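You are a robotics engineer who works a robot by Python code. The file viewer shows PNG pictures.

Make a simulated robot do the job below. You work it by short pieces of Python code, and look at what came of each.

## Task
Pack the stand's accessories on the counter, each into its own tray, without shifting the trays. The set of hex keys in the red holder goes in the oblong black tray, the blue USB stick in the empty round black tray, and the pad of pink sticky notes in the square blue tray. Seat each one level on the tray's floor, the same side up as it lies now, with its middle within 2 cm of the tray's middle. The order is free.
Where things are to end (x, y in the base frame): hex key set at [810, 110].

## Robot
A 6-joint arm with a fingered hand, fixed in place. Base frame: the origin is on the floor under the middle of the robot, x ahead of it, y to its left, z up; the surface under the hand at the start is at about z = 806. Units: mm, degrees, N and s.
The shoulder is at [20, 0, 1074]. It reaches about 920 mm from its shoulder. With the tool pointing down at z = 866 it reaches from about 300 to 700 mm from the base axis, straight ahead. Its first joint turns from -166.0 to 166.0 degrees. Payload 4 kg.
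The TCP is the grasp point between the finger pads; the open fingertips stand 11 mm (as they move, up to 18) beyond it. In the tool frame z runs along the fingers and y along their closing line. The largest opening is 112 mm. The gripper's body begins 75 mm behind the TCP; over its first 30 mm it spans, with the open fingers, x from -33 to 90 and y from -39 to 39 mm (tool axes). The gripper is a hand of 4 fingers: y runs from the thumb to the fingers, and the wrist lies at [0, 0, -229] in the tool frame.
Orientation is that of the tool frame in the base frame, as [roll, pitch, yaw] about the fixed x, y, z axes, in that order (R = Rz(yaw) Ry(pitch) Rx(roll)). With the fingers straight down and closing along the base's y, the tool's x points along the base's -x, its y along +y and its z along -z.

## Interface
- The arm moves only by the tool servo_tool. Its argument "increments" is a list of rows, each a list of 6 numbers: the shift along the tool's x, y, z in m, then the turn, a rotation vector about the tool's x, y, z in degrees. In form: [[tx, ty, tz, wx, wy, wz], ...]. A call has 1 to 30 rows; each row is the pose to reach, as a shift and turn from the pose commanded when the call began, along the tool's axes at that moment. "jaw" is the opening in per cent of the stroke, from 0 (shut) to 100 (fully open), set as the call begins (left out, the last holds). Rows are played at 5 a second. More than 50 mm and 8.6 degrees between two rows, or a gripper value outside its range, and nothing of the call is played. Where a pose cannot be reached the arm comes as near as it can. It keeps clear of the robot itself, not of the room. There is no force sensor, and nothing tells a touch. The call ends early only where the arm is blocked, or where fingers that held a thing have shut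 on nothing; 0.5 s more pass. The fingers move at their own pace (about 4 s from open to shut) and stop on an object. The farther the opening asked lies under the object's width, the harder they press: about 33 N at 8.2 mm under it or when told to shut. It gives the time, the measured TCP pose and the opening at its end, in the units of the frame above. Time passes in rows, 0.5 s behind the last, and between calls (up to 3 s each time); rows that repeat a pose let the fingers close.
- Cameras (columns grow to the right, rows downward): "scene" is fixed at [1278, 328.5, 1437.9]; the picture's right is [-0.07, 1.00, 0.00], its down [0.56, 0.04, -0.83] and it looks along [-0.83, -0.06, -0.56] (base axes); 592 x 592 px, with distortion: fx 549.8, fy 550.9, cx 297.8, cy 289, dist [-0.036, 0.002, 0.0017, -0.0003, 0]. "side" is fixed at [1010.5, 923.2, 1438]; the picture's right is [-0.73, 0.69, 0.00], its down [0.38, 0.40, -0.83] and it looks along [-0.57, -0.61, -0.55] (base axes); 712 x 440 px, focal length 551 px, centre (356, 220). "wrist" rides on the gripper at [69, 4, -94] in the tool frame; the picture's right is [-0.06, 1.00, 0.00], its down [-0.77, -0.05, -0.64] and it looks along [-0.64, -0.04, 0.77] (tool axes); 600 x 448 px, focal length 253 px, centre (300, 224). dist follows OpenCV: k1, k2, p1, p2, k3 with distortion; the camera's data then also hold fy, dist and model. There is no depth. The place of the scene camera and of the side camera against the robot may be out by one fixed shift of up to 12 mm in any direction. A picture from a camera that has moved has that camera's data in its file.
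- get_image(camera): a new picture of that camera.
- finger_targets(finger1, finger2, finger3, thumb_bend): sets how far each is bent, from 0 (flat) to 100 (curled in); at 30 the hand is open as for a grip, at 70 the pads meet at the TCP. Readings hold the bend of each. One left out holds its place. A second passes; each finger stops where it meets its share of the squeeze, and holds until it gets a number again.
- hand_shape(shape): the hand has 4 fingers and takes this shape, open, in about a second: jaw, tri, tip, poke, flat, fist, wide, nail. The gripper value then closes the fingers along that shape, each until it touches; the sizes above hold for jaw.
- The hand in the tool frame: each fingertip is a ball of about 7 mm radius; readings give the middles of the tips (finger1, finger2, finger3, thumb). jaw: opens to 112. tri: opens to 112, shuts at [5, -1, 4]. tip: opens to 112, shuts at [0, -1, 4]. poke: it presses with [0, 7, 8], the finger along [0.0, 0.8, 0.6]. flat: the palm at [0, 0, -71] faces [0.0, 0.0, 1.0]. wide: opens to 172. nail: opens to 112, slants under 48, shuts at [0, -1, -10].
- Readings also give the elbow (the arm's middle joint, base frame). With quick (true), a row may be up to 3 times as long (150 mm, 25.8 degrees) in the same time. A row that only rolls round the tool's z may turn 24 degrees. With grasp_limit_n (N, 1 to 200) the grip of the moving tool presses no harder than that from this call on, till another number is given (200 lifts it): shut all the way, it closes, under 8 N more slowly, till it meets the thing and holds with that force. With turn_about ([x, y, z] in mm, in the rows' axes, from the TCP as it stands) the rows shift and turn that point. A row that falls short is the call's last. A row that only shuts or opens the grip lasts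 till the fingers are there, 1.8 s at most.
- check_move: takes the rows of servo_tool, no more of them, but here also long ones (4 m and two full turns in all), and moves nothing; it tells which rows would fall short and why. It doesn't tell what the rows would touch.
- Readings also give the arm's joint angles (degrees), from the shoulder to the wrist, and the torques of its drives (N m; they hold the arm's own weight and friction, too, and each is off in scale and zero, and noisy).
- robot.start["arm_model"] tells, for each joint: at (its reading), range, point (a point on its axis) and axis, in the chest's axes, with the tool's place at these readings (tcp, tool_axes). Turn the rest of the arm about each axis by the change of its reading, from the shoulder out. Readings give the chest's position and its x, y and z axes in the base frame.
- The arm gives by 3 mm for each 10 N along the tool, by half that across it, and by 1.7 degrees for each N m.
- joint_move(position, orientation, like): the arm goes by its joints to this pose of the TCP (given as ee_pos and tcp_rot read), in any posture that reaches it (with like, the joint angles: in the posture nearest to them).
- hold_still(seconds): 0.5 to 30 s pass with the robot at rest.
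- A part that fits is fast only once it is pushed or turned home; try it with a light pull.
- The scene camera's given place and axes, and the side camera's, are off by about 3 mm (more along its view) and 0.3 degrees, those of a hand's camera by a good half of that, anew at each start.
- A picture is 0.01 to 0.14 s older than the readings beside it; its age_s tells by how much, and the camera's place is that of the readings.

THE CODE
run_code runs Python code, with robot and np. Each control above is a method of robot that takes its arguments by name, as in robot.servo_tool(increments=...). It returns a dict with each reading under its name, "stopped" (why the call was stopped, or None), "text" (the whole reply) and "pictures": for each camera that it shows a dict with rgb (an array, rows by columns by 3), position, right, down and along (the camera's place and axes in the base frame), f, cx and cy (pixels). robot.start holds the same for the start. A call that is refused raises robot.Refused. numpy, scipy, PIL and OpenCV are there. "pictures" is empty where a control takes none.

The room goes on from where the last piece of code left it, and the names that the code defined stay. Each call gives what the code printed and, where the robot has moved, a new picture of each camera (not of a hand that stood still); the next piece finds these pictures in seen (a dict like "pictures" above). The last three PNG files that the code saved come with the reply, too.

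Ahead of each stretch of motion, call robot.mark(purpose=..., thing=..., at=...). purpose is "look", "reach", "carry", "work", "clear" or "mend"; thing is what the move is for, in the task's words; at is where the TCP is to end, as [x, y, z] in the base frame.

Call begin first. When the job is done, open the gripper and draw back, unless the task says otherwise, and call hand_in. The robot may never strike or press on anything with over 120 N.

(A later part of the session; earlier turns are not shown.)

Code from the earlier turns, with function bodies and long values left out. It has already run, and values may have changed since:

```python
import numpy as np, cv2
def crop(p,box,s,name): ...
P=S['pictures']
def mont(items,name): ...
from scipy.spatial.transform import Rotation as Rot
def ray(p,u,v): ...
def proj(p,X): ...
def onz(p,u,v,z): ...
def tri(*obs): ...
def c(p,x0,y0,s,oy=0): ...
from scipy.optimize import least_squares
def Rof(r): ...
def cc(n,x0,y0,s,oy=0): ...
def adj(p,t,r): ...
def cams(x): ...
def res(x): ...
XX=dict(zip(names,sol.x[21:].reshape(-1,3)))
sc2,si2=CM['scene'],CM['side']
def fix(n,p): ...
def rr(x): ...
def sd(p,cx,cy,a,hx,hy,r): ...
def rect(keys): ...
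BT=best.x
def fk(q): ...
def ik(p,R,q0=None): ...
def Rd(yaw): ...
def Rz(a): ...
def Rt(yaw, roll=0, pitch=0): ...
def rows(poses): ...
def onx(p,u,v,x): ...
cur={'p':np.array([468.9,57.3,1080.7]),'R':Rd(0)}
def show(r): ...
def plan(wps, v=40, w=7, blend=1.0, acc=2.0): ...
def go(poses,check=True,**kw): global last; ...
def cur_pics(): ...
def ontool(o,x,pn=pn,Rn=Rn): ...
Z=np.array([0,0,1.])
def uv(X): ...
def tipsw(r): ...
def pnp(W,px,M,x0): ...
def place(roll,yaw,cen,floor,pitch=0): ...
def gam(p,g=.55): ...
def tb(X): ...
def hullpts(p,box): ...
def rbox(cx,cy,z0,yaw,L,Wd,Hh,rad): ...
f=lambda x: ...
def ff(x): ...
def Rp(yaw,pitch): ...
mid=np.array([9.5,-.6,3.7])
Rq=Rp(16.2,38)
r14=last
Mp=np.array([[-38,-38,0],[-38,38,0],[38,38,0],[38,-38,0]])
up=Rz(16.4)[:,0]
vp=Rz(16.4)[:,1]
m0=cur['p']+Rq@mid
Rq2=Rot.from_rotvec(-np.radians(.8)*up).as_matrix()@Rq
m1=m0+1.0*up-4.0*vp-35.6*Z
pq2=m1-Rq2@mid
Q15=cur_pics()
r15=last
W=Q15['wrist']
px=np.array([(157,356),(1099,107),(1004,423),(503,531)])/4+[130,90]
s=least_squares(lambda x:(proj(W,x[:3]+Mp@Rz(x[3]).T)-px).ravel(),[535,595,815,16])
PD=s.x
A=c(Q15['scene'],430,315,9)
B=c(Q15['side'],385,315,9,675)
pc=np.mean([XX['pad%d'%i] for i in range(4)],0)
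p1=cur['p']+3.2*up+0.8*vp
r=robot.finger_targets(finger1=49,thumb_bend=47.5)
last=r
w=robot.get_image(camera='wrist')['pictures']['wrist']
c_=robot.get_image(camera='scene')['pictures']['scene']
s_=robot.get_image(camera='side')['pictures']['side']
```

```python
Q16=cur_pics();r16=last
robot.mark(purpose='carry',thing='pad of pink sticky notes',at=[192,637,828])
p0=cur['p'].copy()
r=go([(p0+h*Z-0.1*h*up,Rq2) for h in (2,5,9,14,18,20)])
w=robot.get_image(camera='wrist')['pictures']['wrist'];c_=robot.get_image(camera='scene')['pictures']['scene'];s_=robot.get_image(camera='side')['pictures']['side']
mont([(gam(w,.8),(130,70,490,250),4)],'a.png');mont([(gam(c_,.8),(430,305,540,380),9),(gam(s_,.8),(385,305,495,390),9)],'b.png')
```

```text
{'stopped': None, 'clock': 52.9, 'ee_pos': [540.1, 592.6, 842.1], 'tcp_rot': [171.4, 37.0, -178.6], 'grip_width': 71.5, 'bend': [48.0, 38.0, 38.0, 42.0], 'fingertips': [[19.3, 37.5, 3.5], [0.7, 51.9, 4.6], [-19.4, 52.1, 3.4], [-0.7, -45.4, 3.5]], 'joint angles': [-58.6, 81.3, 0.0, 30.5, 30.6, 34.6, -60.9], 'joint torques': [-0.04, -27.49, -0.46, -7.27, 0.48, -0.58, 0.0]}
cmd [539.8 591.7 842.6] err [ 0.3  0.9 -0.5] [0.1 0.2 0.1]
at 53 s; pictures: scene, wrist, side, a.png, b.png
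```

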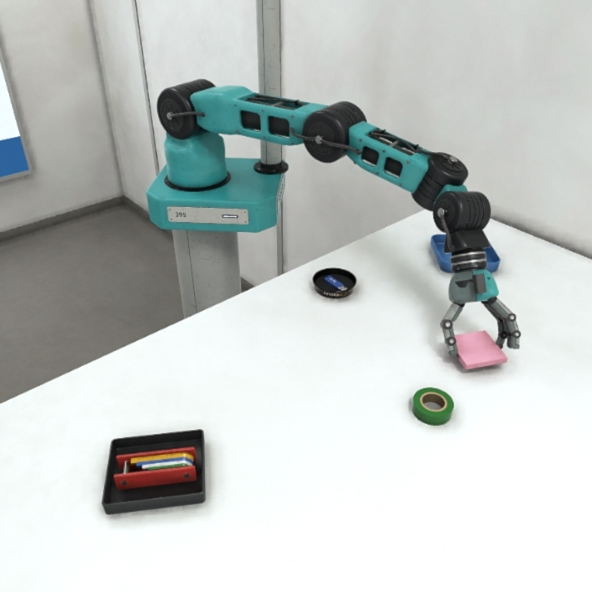

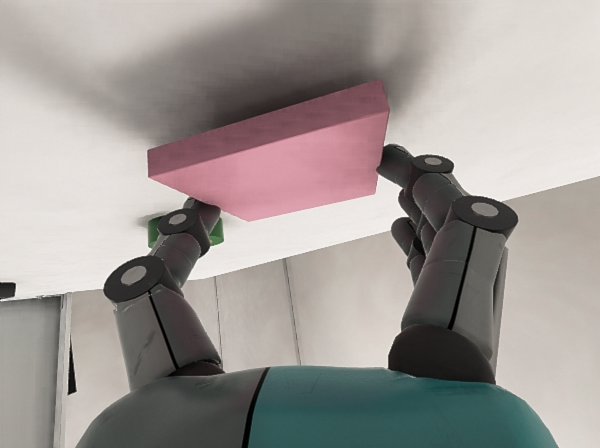

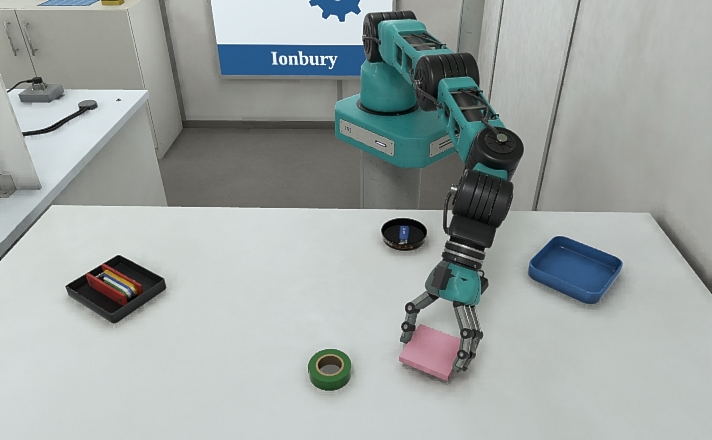

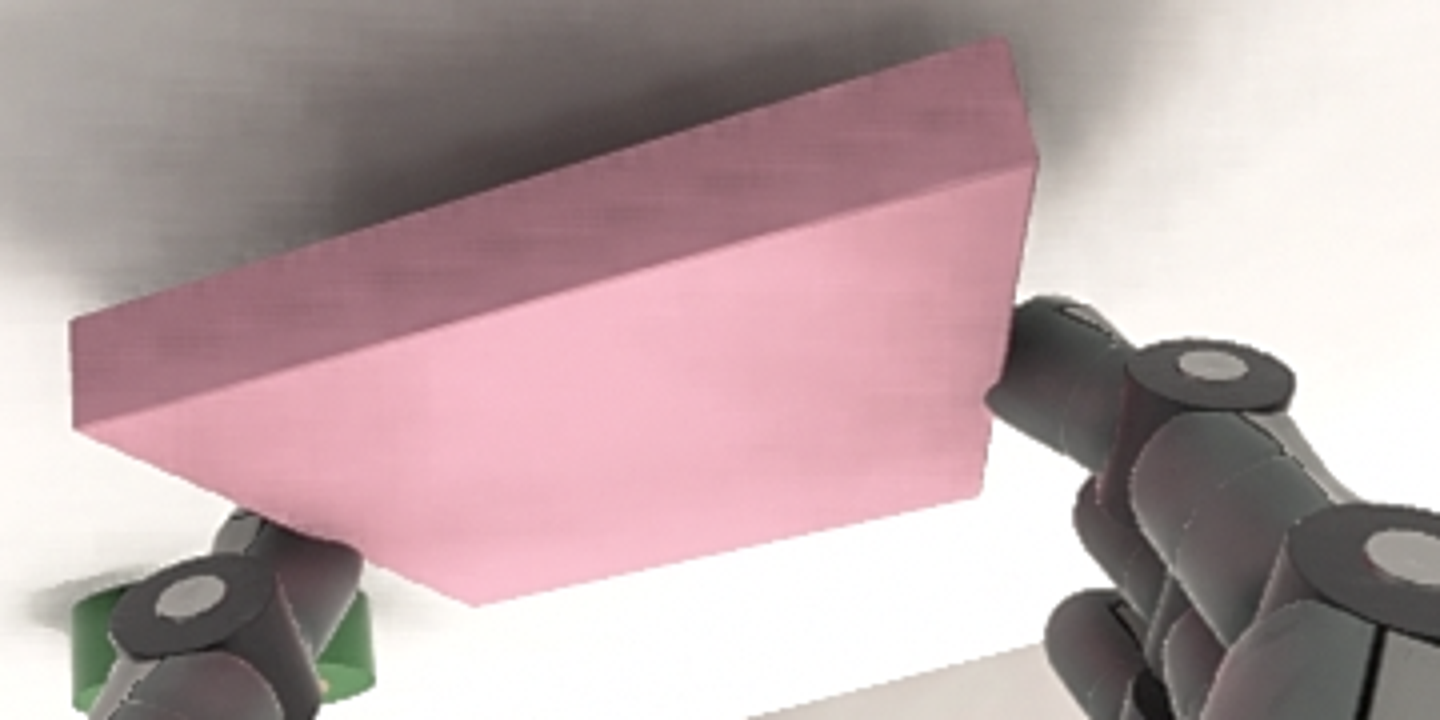

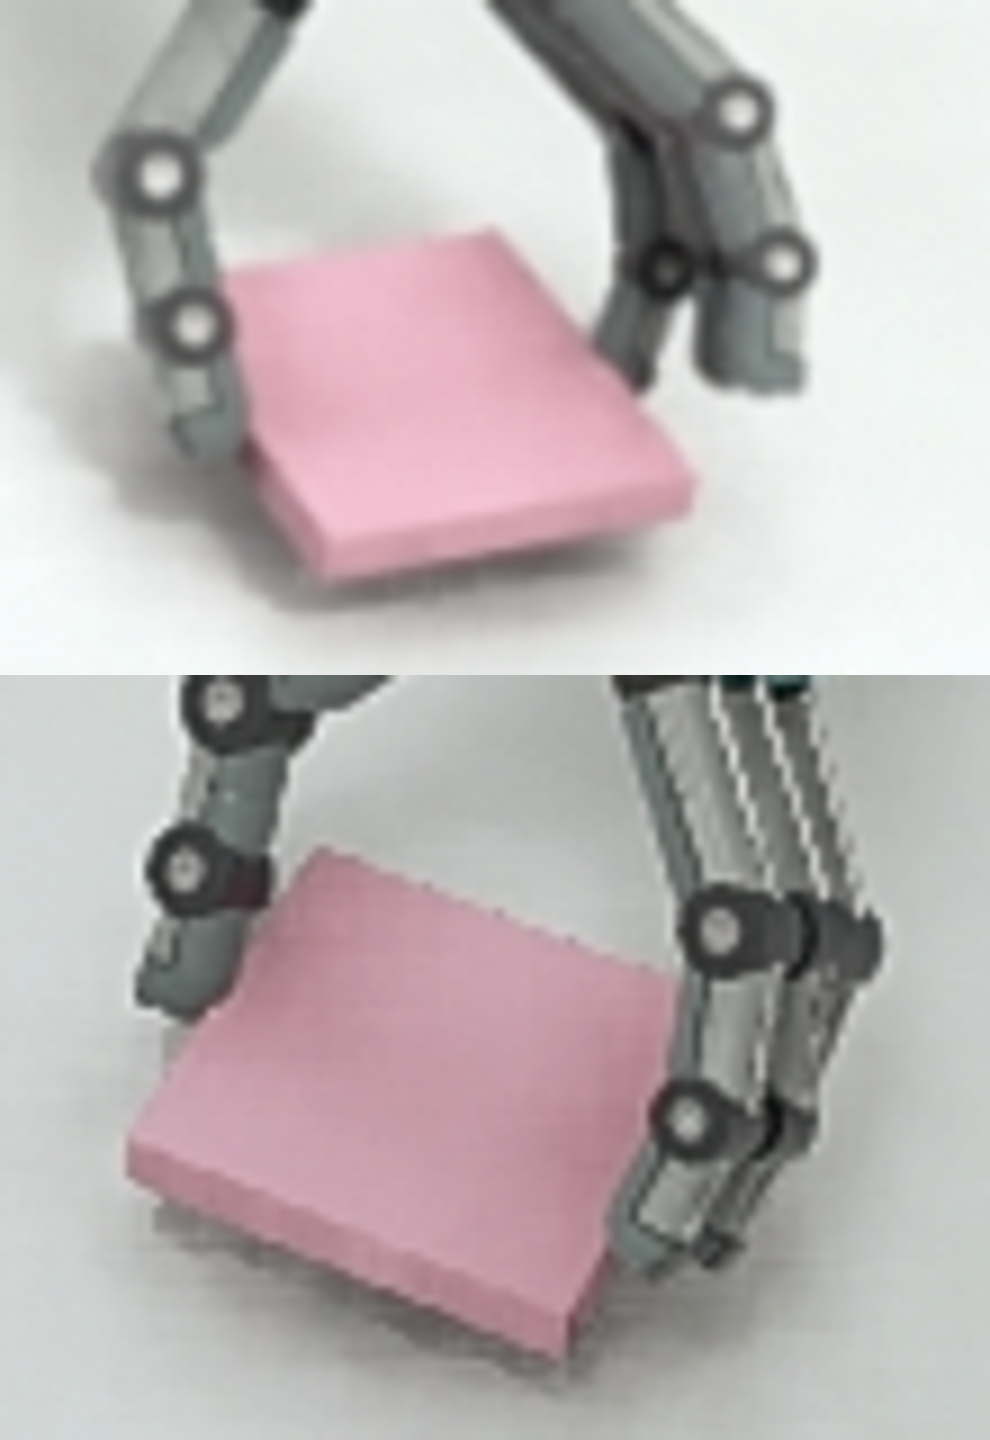

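```python
Q17=cur_pics();r17=last;W=Q17['wrist']
px=np.array([(72,430),(1040,153),(982,495),(475,607)])/4+[130,70]
x,e=pnp(W,px,Mp,[535,592,835,0,0,16]);print(x,e)
Rn=Rof(r17['tcp_rot']);pn=np.array(r17['ee_pos']);pp=Rn.T@(x[:3]-pn);print(pp,(tipsw(r17)-x[:3])@Rz(x[5]))
print('mast',tri((sc2,271,166),(si2,461.5,112)))
Rb2=Rz(72-x[5])@Rq2
pbl=np.array([189.4+3,633-1.5,820])-Rb2@pp;print(pbl)
pl=plan([(np.array([515,592,872]),Rz(3)@Rq2,14),(np.array([360,620,882]),Rz(27)@Rq2),(pbl+44*Z,Rb2)],v=25,w=5);print(len(pl))
q=r17['joint angles']
for p,R in pl[::3]+pl[-1:]: q,e=ik(p,R,q);print(p,q,round(e,1))
print(robot.check_move(increments=rows(pl))['text'])
```

```text
[532.8 587.3 835.3  -0.    0.2  17.5] 0.1565527602185739
[10.  -5.2  0.2] [[  3.   43.6  -3.1]
 [ 20.6  53.4   8.9]
 [ 35.4  49.2  22. ]
 [  2.7 -41.7  -1. ]]
mast (array([-67. , 171.7, 907.5]), [0.4, 0.4])
[192.4 640.5 826.8]
19
[539.4 591.7 843.1] [-58.7  81.2   0.   30.5  30.9  34.5 -61. ] 0.0
[518.4 592.4 864.9] [-59.6  73.2   0.   45.   27.8  28.5 -58.1] 0.0
[452.2 603.4 876.1] [-62.9  63.7   0.   65.2  21.7  17.3 -56.9] 0.0
[375.3 617.1 880.7] [-67.1  57.7   0.   78.5  16.5   8.6 -59.5] 0.0
[297.9 627.6 877.8] [-71.2  54.1   0.   87.9  11.5   1.4 -64.3] 0.0
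[221.1 637.  872.7] [-75.4  52.3   0.   93.9   6.4  -3.7 -70.3] 0.0
[192.4 640.5 870.8] [-77.   51.9   0.   95.3   4.5  -5.  -72.8] 0.0
[192.4 640.5 870.8] [-77.   51.9   0.   95.3   4.5  -5.  -72.8] 0.0
every row is in reach
fingertips at the last pose, as now bent (base frame): [[152.0, 649.0, 861.0], [149.0, 668.0, 874.0], [157.0, 680.0, 885.0], [234.0, 620.0, 863.0]]
at 53 s; pictures: scene, wrist, side
```

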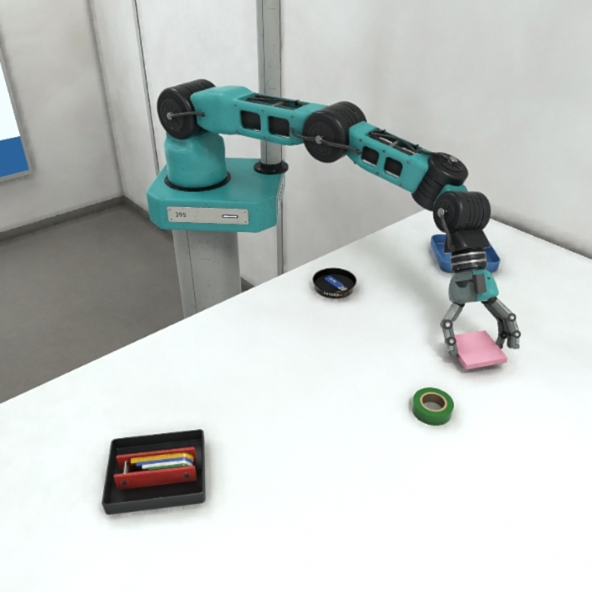

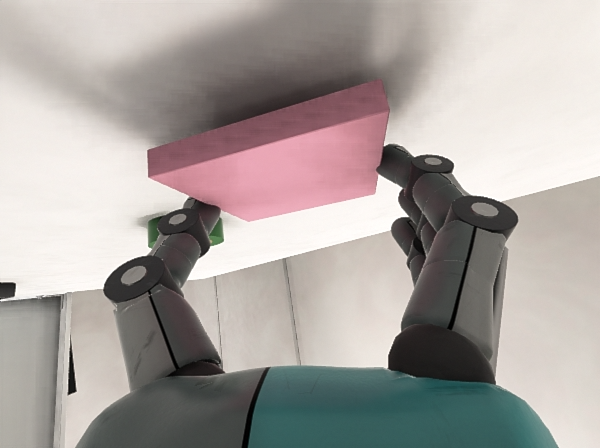

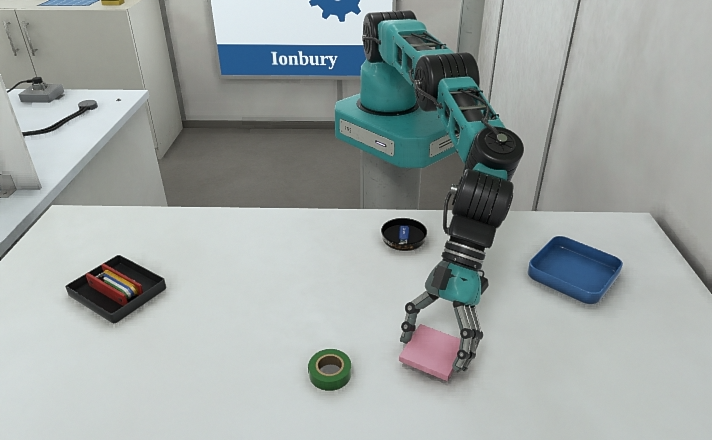

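```python
robot.mark(purpose='carry',thing='pad of pink sticky notes',at=[round(float(a),1) for a in pbl])
r=go(pl)
Q18={n:fix(n,robot.get_image(camera=n)['pictures'][n]) for n in('scene','side','wrist')};r18=last
mont([(gam(Q18['wrist'],.8),(60,0,500,250),3)],'a.png');mont([(gam(Q18['scene'],.8),(410,195,520,285),8),(gam(Q18['side'],.8),(520,215,630,312),8)],'b.png')
```

```text
{'stopped': None, 'clock': 57.1, 'ee_pos': [193.5, 640.6, 870.7], 'tcp_rot': [171.5, 37.3, -124.3], 'grip_width': 71.5, 'bend': [48.0, 38.0, 38.0, 42.0], 'fingertips': [[19.3, 37.5, 3.5], [0.7, 51.9, 4.6], [-19.4, 52.1, 3.4], [-0.7, -45.4, 3.5]], 'joint angles': [-76.9, 52.0, 0.0, 95.4, 4.5, -5.4, -72.9], 'joint torques': [-0.08, -22.16, -0.26, -5.83, 0.15, -0.6, 0.04]}
cmd [192.4 640.5 870.8] err [ 1.1  0.1 -0.1] [ 0.1 -0.  -0.1]
at 57 s; pictures: scene, wrist, side, a.png, b.png
```

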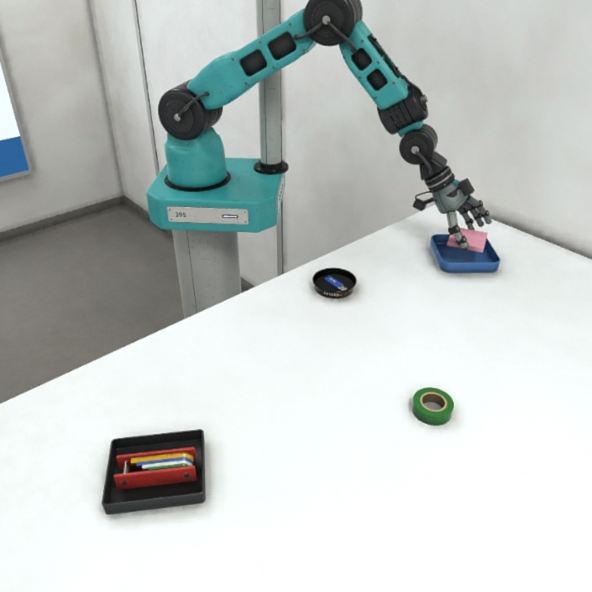

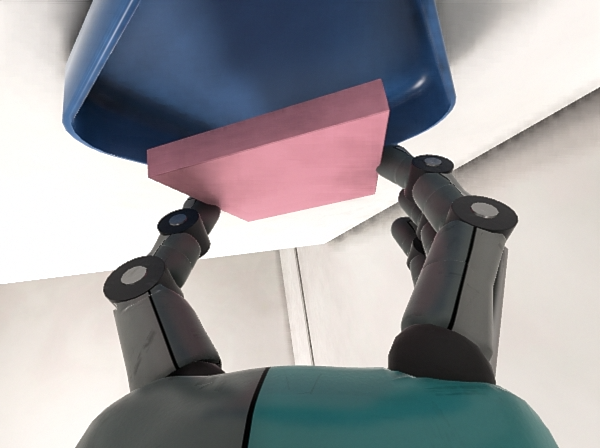

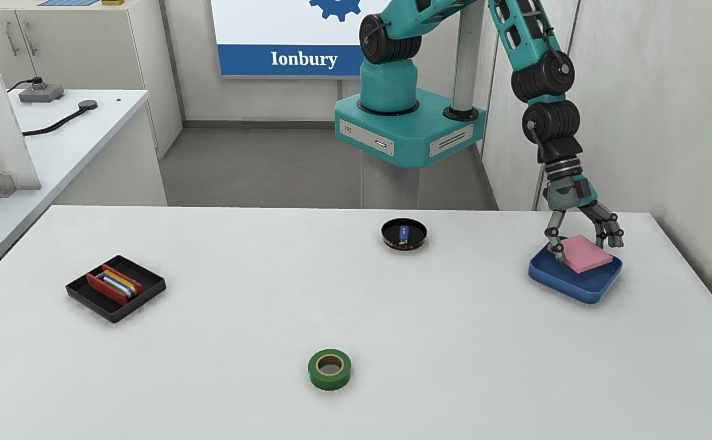

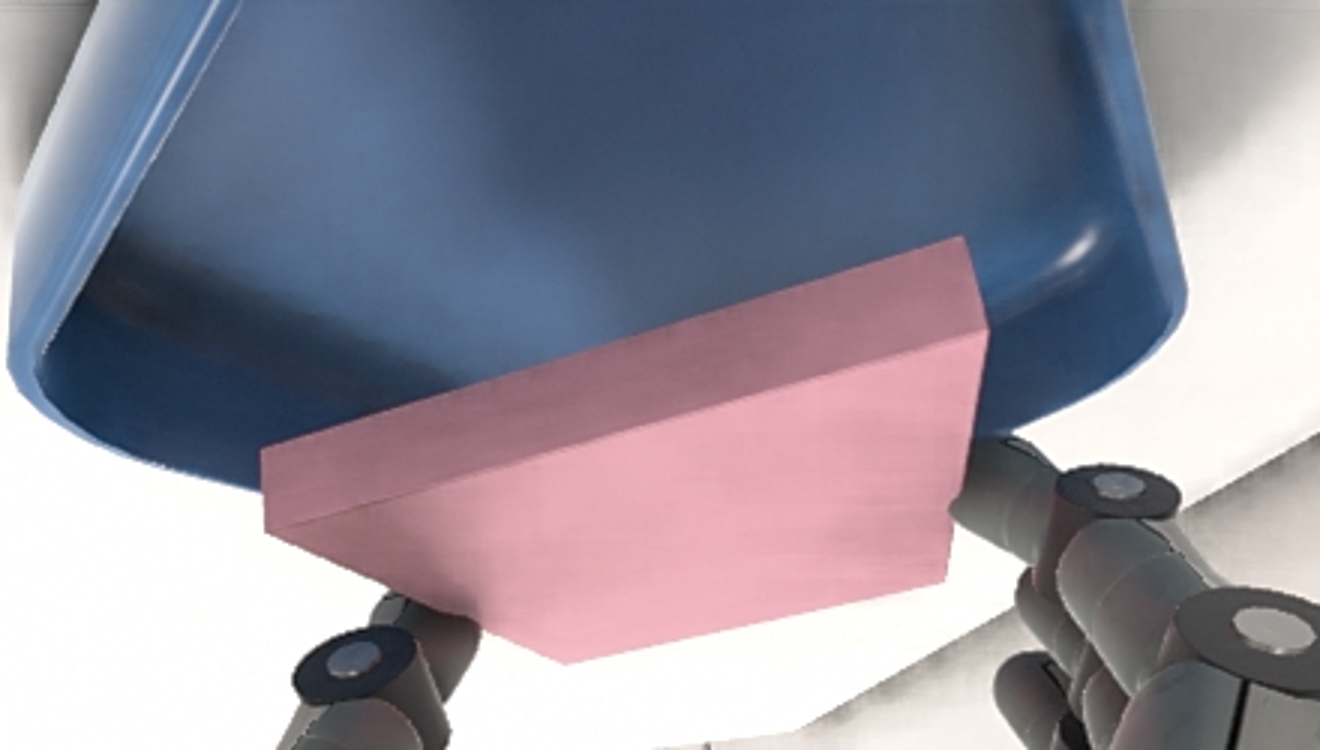

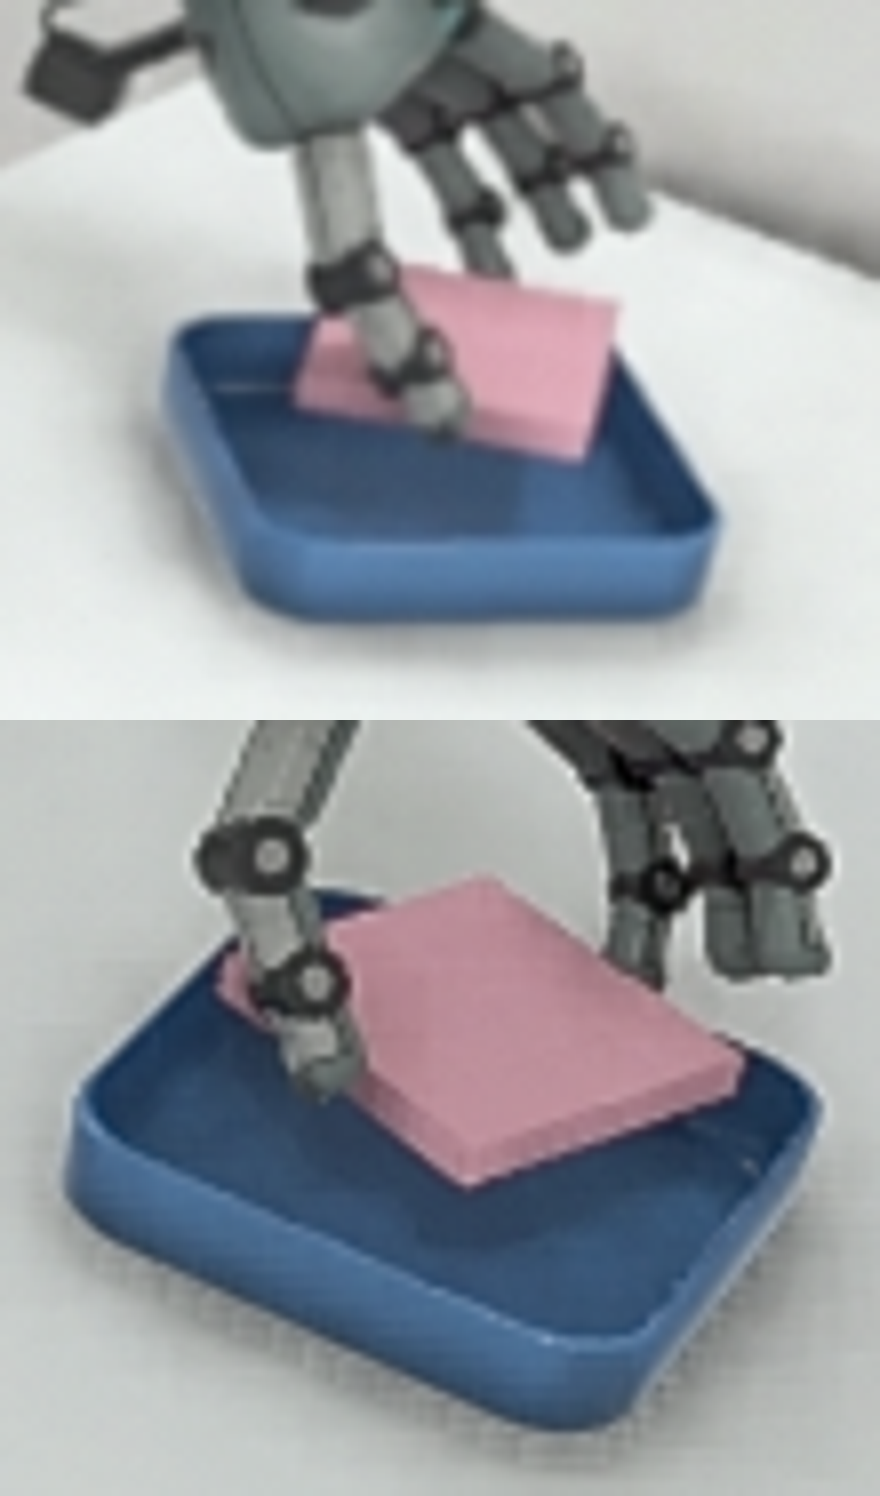

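```python
W=Q18['wrist'];C=c(W,60,0,3);A=c(Q18['scene'],410,195,8);B=c(Q18['side'],520,215,8,720)
Rn=Rof(r18['tcp_rot']);pn=np.array(r18['ee_pos'])
def bl(X,T=None):
    T=BT if T is None else T;return Rz(T[2]).T@(np.array(X)-[T[0],T[1],0])
print('fixed cams')
for a,b in [((622,302),(747,1055)),((588,435),(470,1152)),((292,376),(222,965)),((583,462),(468,1188)),((375,265),(272,857)),((433,352),(315,982)),((617,143),(803,860))]:
    X,e=tri(A(*a),B(*b));print(bl(X),e)
inn=[C(*q) for q in [(240,3),(170,130),(100,255),(45,355),(42,385),(75,420),(1092,80),(1130,195),(1170,305),(1160,335)]]
out=[C(*q) for q in [(8,360),(30,402),(100,445),(180,473),(255,492),(1128,3),(1160,160),(1188,295),(1170,345),(1100,400),(1030,425)]]
for z in (831,833,835):
    s=least_squares(lambda x:[sd(onz(*o,z),x[0],x[1],x[2],x[3],x[3],x[4])+3 for o in inn]+[sd(onz(*o,z),x[0],x[1],x[2],x[3],x[3],x[4]) for o in out],[189,633,5,65,20]);print(z,s.x,np.abs(s.fun).max())
    if z==833: BW=s.x
pc_=pn+Rn@pp
print('pad',[bl(pc_+Rz(72)@m,BW) for m in Mp])
print('tips',[bl(t,BW) for t in tipsw(r18)])
tD=ontool(C(353,659),9,pn,Rn);fD=ontool(C(1118,484),27,pn,Rn);print(tD,fD,bl(pn+Rn@[0,tD[1],tD[2]],BW),bl(pn+Rn@[19,fD[1],fD[2]],BW))
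```

```text
fixed cams
[-19.1  52.5 860.7] [0.1, 0.1]
[ 52.7  21.6 860. ] [0.3, 0.3]
[ 19.1 -49.1 857.4] [1.0, 1.0]
[ 51.   22.8 850.2] [0.0, 0.0]
[ 36.8 -38.  900.9] [0.8, 0.8]
[ 43.5 -20.7 879.2] [0.3, 0.3]
[-35.3  48.  901.7] [0.2, 0.2]
831 [194.7 635.7   4.6  69.2  21.2] 1.6748778665263302
833 [193.2 633.1   4.6  67.4  20.6] 1.6332433110367965
835 [191.7 630.5   4.6  65.5  20.1] 1.591526018877616
pad [array([ 20.7, -51.3, 863.9]), array([-49.5, -22. , 863.9]), array([-20.2,  48.1, 863.9]), array([ 49.9,  18.9, 863.9])]
tips [array([-38.8,  18.1, 860.7]), array([-41.1,  38.2, 872.8]), array([-31.5,  50.1, 885.9]), array([ 39.7, -15.3, 863. ])]
[  9.  -49.7 -17. ] [ 27.   45.1 -15.2] [ 37.6 -29.5 878.2] [-49.7  12.  876.4]
at 57 s; pictures: none, as the robot has not moved
```

```python
pf=np.array([cur['p'][0]+3,cur['p'][1],827.3])
r=go(plan([(pf+26*Z,Rb2),(pf+8*Z,Rb2),(pf,Rb2,3.5)],v=11))
Q19={n:fix(n,robot.get_image(camera=n)['pictures'][n]) for n in('scene','side','wrist')}
mont([(gam(Q19['scene'],.8),(410,200,520,285),8),(gam(Q19['side'],.8),(520,220,630,312),8)],'b.png')
```

```text
{'stopped': None, 'clock': 59.0, 'ee_pos': [197.2, 640.0, 828.7], 'tcp_rot': [171.5, 37.3, -124.3], 'grip_width': 71.5, 'bend': [48.0, 38.0, 38.0, 42.0], 'fingertips': [[19.3, 37.5, 3.5], [0.7, 51.9, 4.6], [-19.4, 52.1, 3.4], [-0.7, -45.4, 3.5]], 'joint angles': [-76.5, 57.0, 0.0, 94.1, 4.2, -9.0, -72.8], 'joint torques': [0.31, -22.65, -0.38, -4.82, 0.15, -0.49, 0.01]}
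cmd [195.4 640.5 827.3] err [ 1.8 -0.5  1.4] [ 0.1 -0.  -0.1]
at 59 s; pictures: scene, wrist, side, b.png
```

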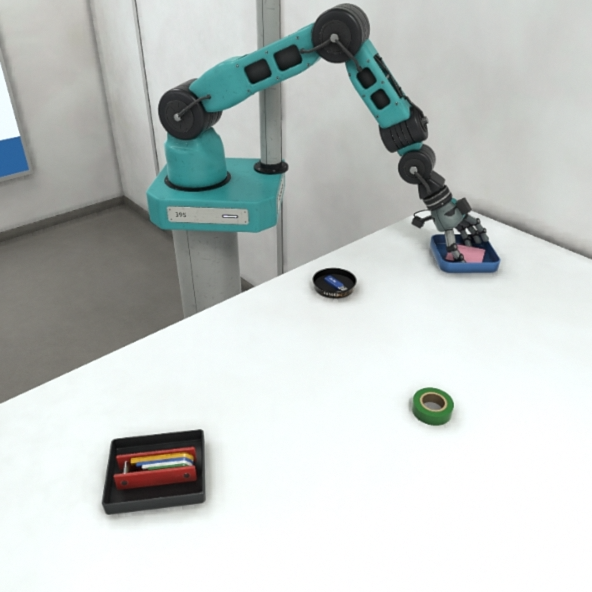

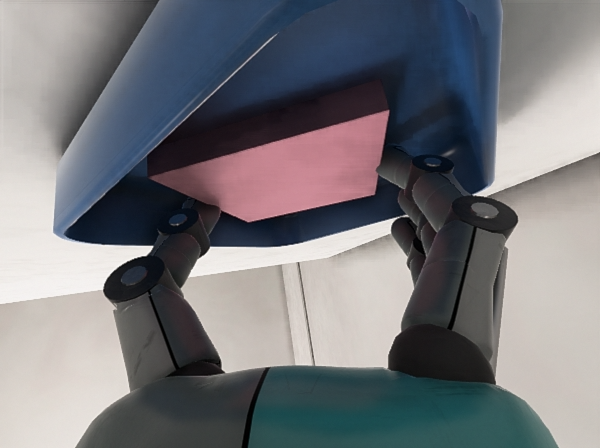

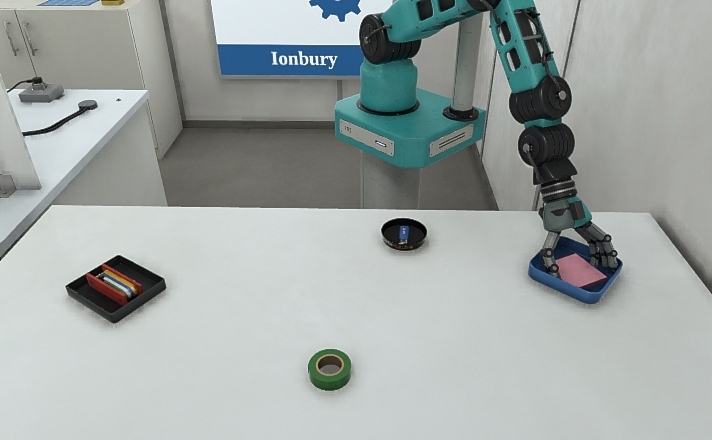

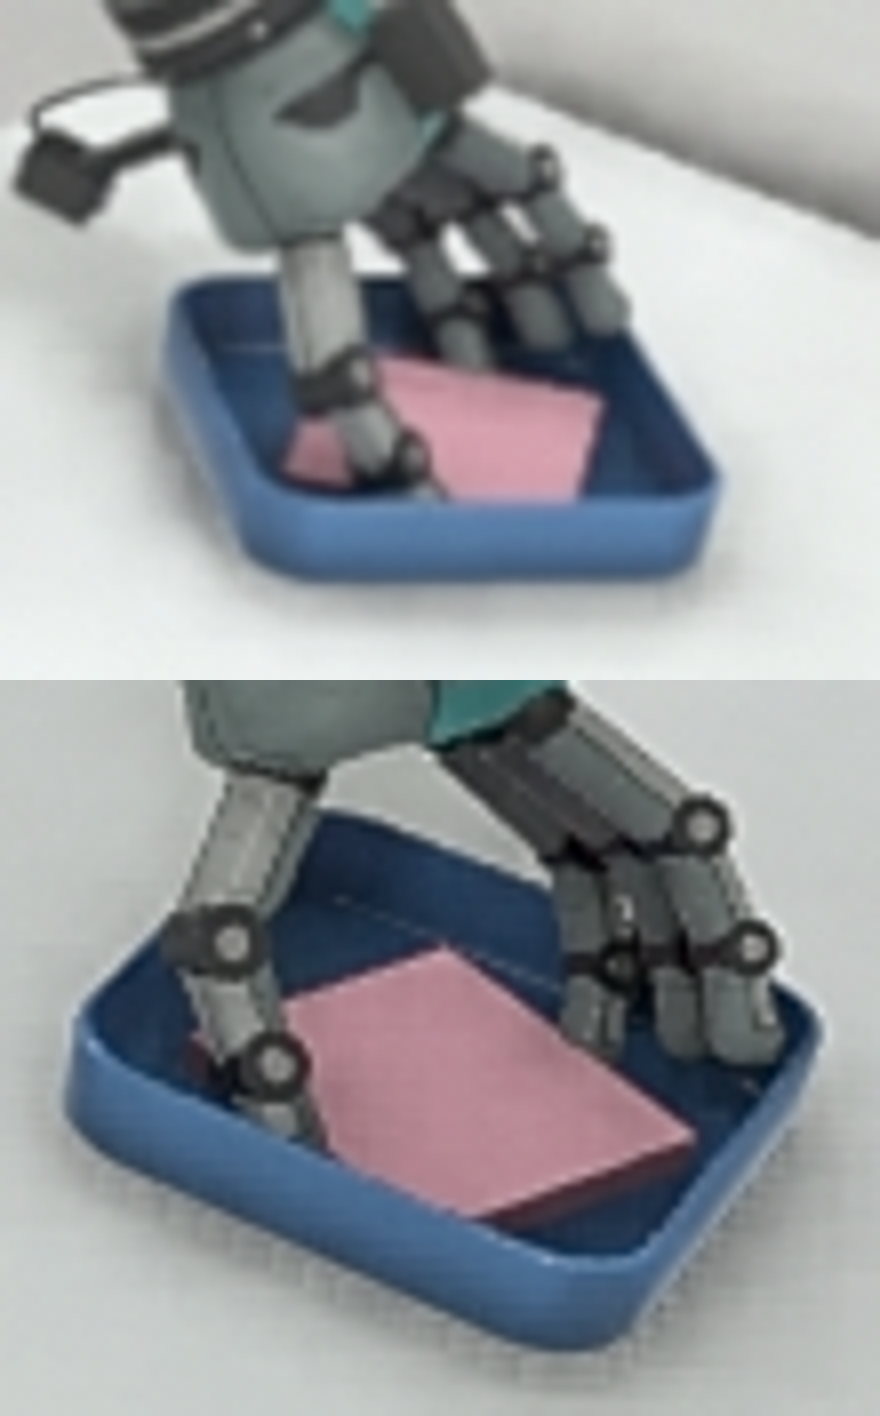

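```python
robot.mark(purpose='clear',thing='pad of pink sticky notes',at=[200,570,965])
r=robot.finger_targets(finger1=43,thumb_bend=39.5);last=r;show(r)
```

```text
{'stopped': None, 'clock': 59.9, 'ee_pos': [197.3, 639.8, 828.5], 'tcp_rot': [171.5, 37.3, -124.3], 'grip_width': 84.9, 'bend': [42.0, 38.0, 38.0, 39.0], 'fingertips': [[19.6, 45.7, 4.3], [0.7, 51.9, 4.6], [-19.4, 52.1, 3.4], [0.3, -52.6, 2.4]], 'joint angles': [-76.6, 57.1, 0.0, 94.1, 4.3, -9.0, -72.8], 'joint torques': [0.18, -22.87, -0.33, -5.17, 0.26, -0.66, 0.04]}
cmd [195.4 640.5 827.3] err [ 1.9 -0.7  1.2] [ 0.1 -0.  -0.1]
at 60 s; pictures: scene, wrist, side
```

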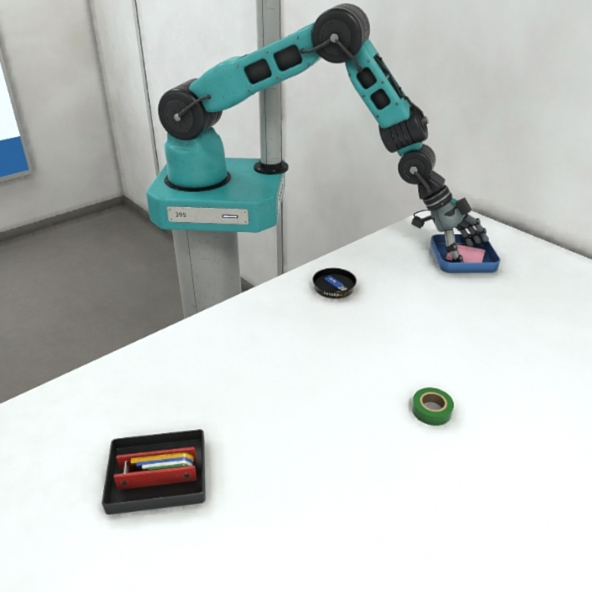

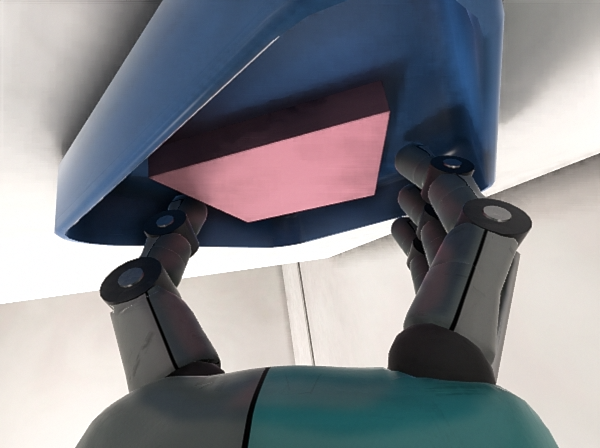

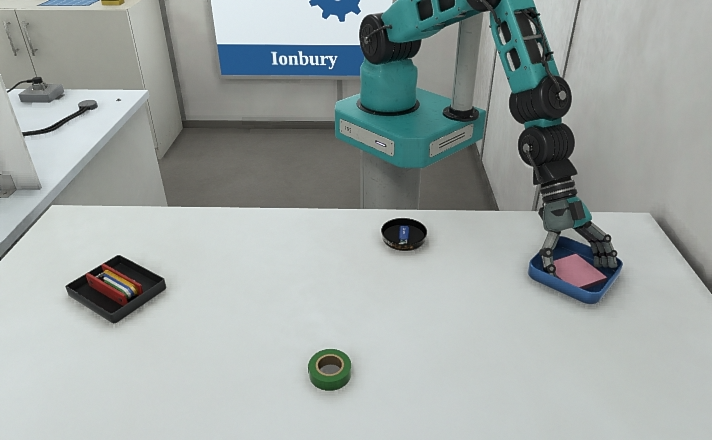

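```python
robot.mark(purpose='clear',thing='pad of pink sticky notes',at=[215,560,985])
r=go(plan([(cur['p']+45*Z,Rb2)],v=13))
r=go(plan([(np.array([215,560,985]),Rt(62,0,15))],v=26,w=5),jaw=100)
QF={n:fix(n,robot.get_image(camera=n)['pictures'][n]) for n in('scene','side','wrist')}
mont([(gam(QF['scene'],.8),(90,420,220,520),7),(gam(QF['side'],.8),(55,245,185,330),7)],'a.png')
mont([(gam(QF['scene'],.8),(420,220,520,285),8),(gam(QF['side'],.8),(520,228,630,312),8)],'b.png')
mont([(gam(QF['scene'],.8),(300,258,370,308),12),(gam(QF['side'],.8),(370,208,440,258),12)],'c.png')
```

```text
{'stopped': None, 'clock': 61.7, 'ee_pos': [195.8, 640.9, 873.2], 'tcp_rot': [171.5, 37.3, -124.3], 'grip_width': 83.8, 'bend': [43.0, 38.0, 38.0, 39.0], 'fingertips': [[19.3, 44.8, 3.5], [0.7, 51.9, 4.6], [-19.4, 52.1, 3.4], [0.3, -52.6, 2.4]], 'joint angles': [-76.6, 51.9, 0.0, 95.0, 4.3, -4.8, -73.1], 'joint torques': [0.0, -22.24, -0.37, -5.25, 0.19, -0.7, 0.01]}
cmd [195.4 640.5 872.3] err [0.4 0.4 0.9] [ 0.1 -0.  -0.1]
{'stopped': None, 'clock': 63.8, 'ee_pos': [215.0, 560.2, 984.1], 'tcp_rot': [-180.0, 15.2, -117.9], 'grip_width': 111.1, 'bend': [29.0, 30.0, 30.0, 31.0], 'fingertips': [[19.0, 63.4, 4.8], [-0.1, 62.8, 4.5], [-18.8, 62.1, 4.3], [-0.3, -63.9, 3.6]], 'joint angles': [-72.2, 38.2, 0.0, 88.6, 3.4, 38.2, -82.3], 'joint torques': [-0.33, -19.59, -0.42, -6.66, 0.24, -0.25, 0.06]}
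cmd [215. 560. 985.] err [ 0.   0.2 -0.9] [ 0.2 -0.1  0.1]
at 64 s; pictures: scene, wrist, side, a.png, b.png, c.png
```

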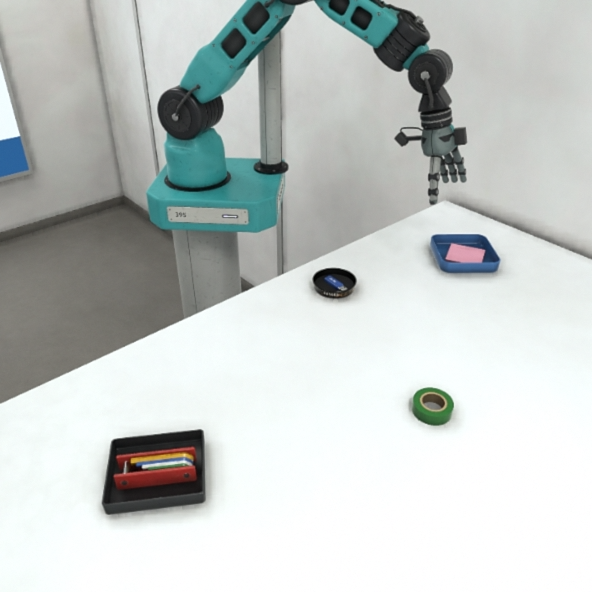

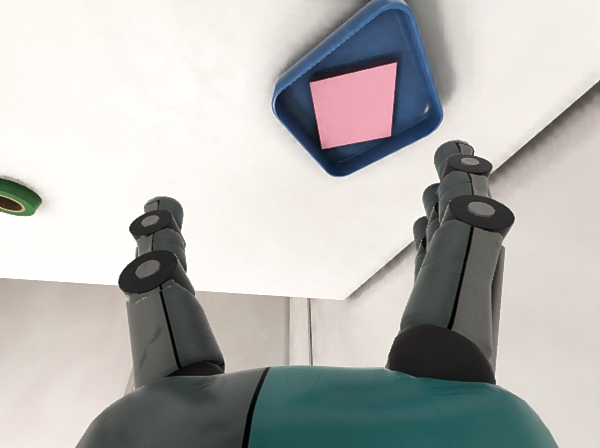

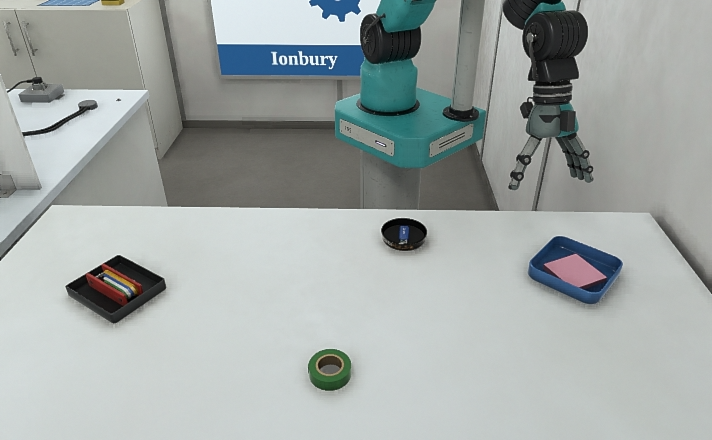

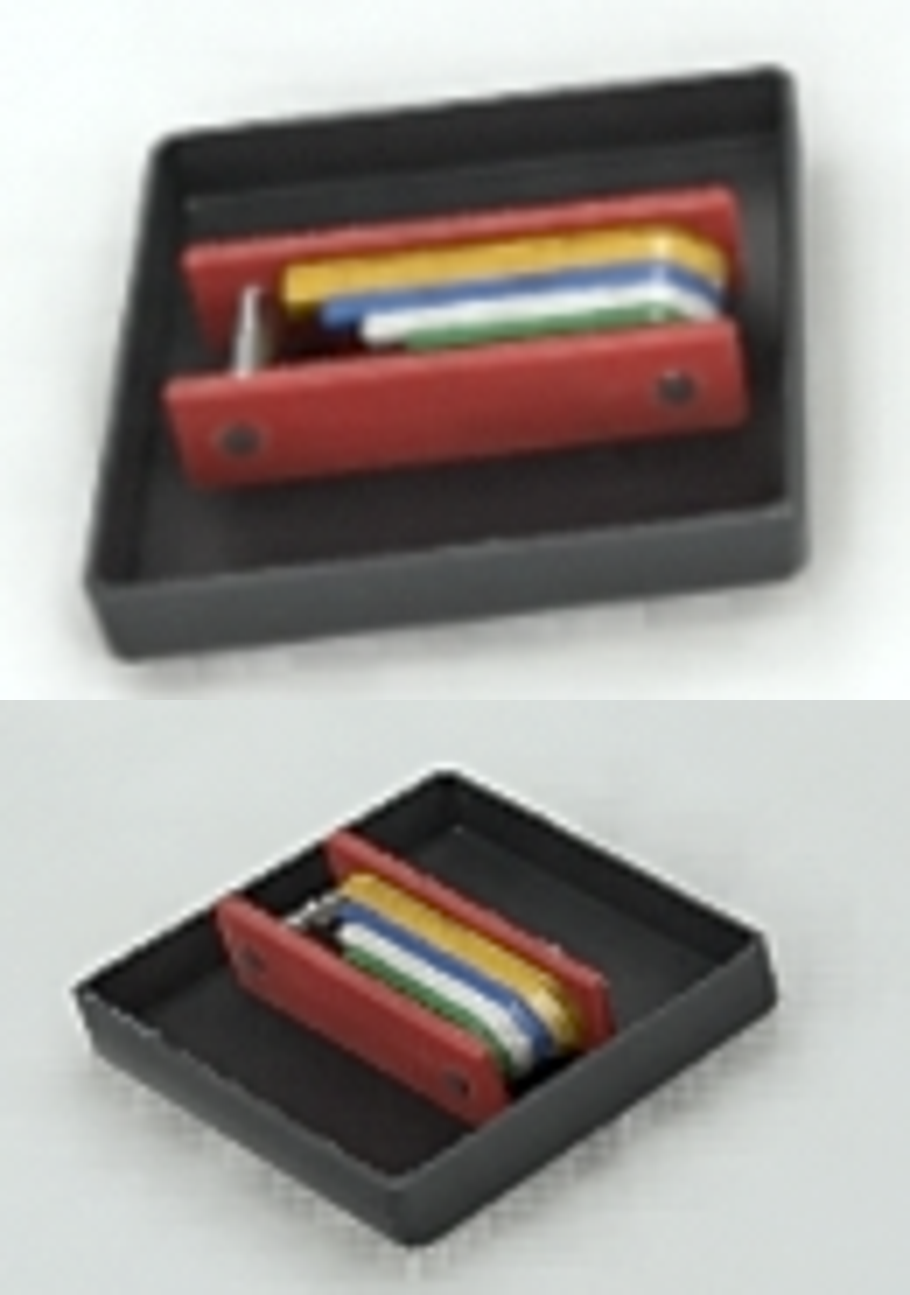

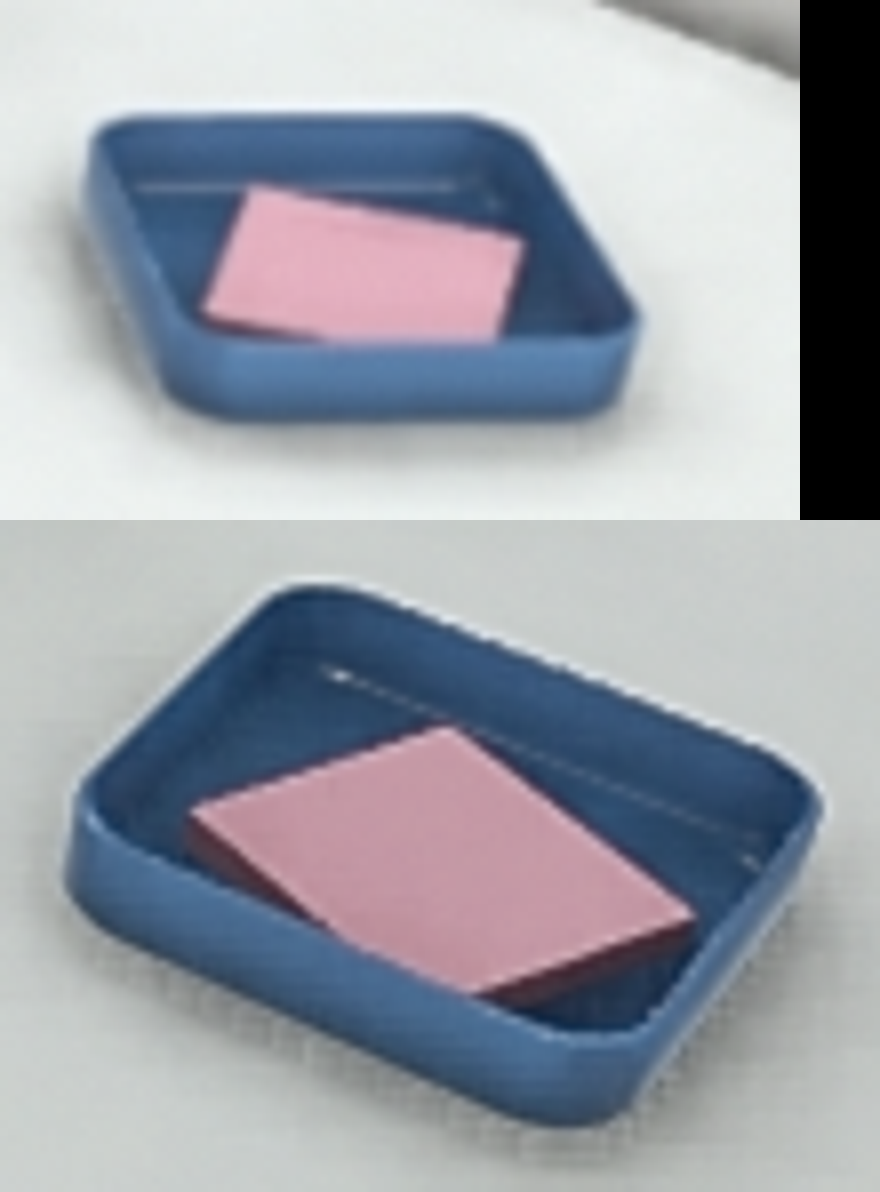

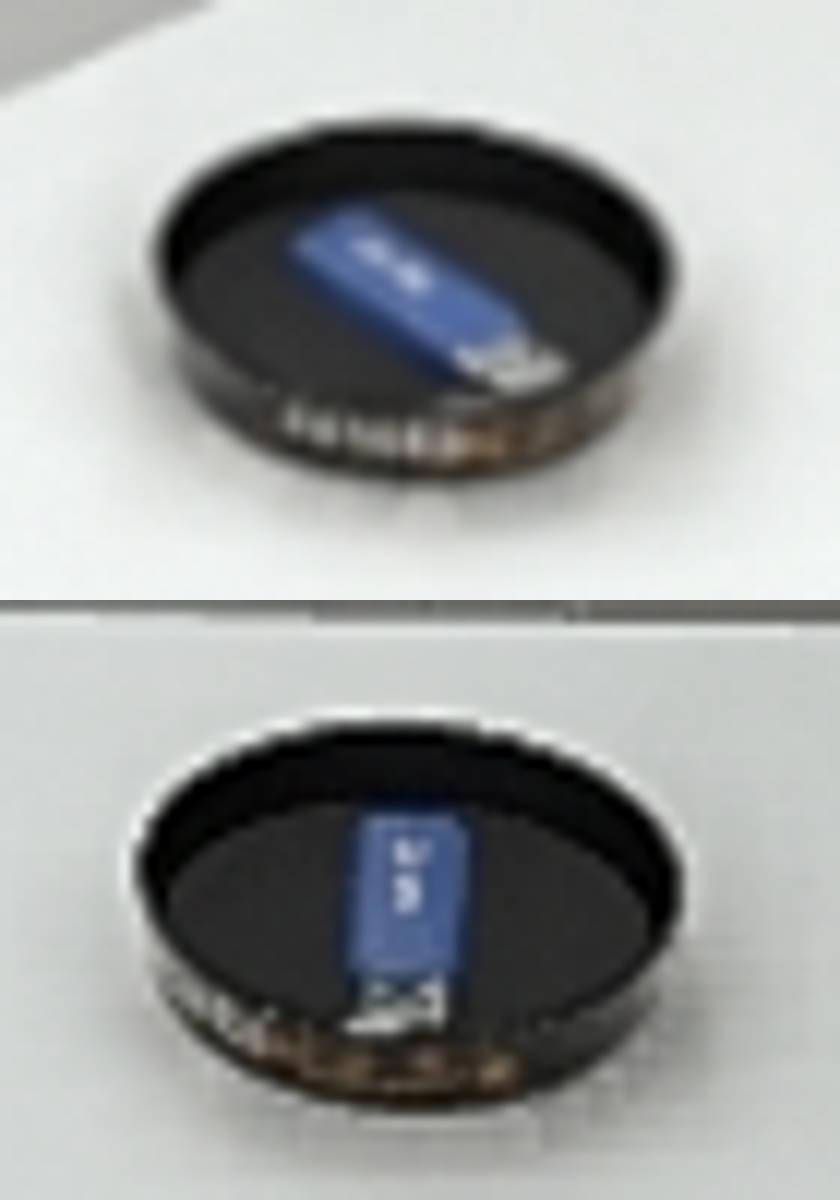

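```python
A=c(QF['scene'],90,420,7);B=c(QF['side'],55,245,7,700)
H=np.array([tri(A(*a),B(*b))[0] for a,b in [((183,248),(328,830)),((733,186),(603,975)),((738,320),(495,1048)),((163,383),(220,897))]]);print('hex',H[:,2],H.mean(0),H.mean(0)[:2]-[808.8,111.3])
A=c(QF['scene'],420,220,8);B=c(QF['side'],520,228,8,520)
H=np.array([tri(A(*a),B(*b))[0] for a,b in [((203,313),(188,808)),((250,183),(450,724)),((526,240),(698,916))]]);print('pad',H[:,2],(H[0]+H[2])[:2]/2-BT[:2])
A=c(QF['scene'],300,258,12);B=c(QF['side'],370,208,12,600)
H=np.array([tri(A(*a),B(*b))[0] for a,b in [((322,222),(415,815)),((547,380),(398,1028))]]);rc=tri(A(415,265),B(410,882))[0];print('usb',H[:,2],H.mean(0)[:2]-rc[:2],rc)
for n,b,mm in [('oblong',(55,245,185,330),1.85),('round',(372,212,440,258),2),('blue',(520,228,630,312),1.9),('tape',(300,340,360,398),1.5)]:
    o=[]
    for p in (P['side'],QF['side']):
        m=p['rgb'][b[1]:b[3],b[0]:b[2],0]<105;h=cv2.convexHull(np.argwhere(m)[:,::-1].astype(np.int32));M=cv2.moments(h);o.append(np.array([M['m10'],M['m01']])/M['m00'])
    print(n,'moved about mm',(o[1]-o[0])*mm)
```

```text
hex [837.1 836.9 836.7 835.9] [810.4 112.3 836.6] [1.6 1. ]
pad [818.7 818.5 819.3] [5.2 4.1]
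usb [818.1 818.4] [4.1 3.2] [328.2 345.8 822.3]
oblong moved about mm [-0.7  0.7]
round moved about mm [-0.3 -0.1]
blue moved about mm [-0.1 -0.1]
tape moved about mm [-0.  0.]
at 64 s; pictures: none, as the robot has not moved
```

Request:
hand_in()

```text
Handed in.
```

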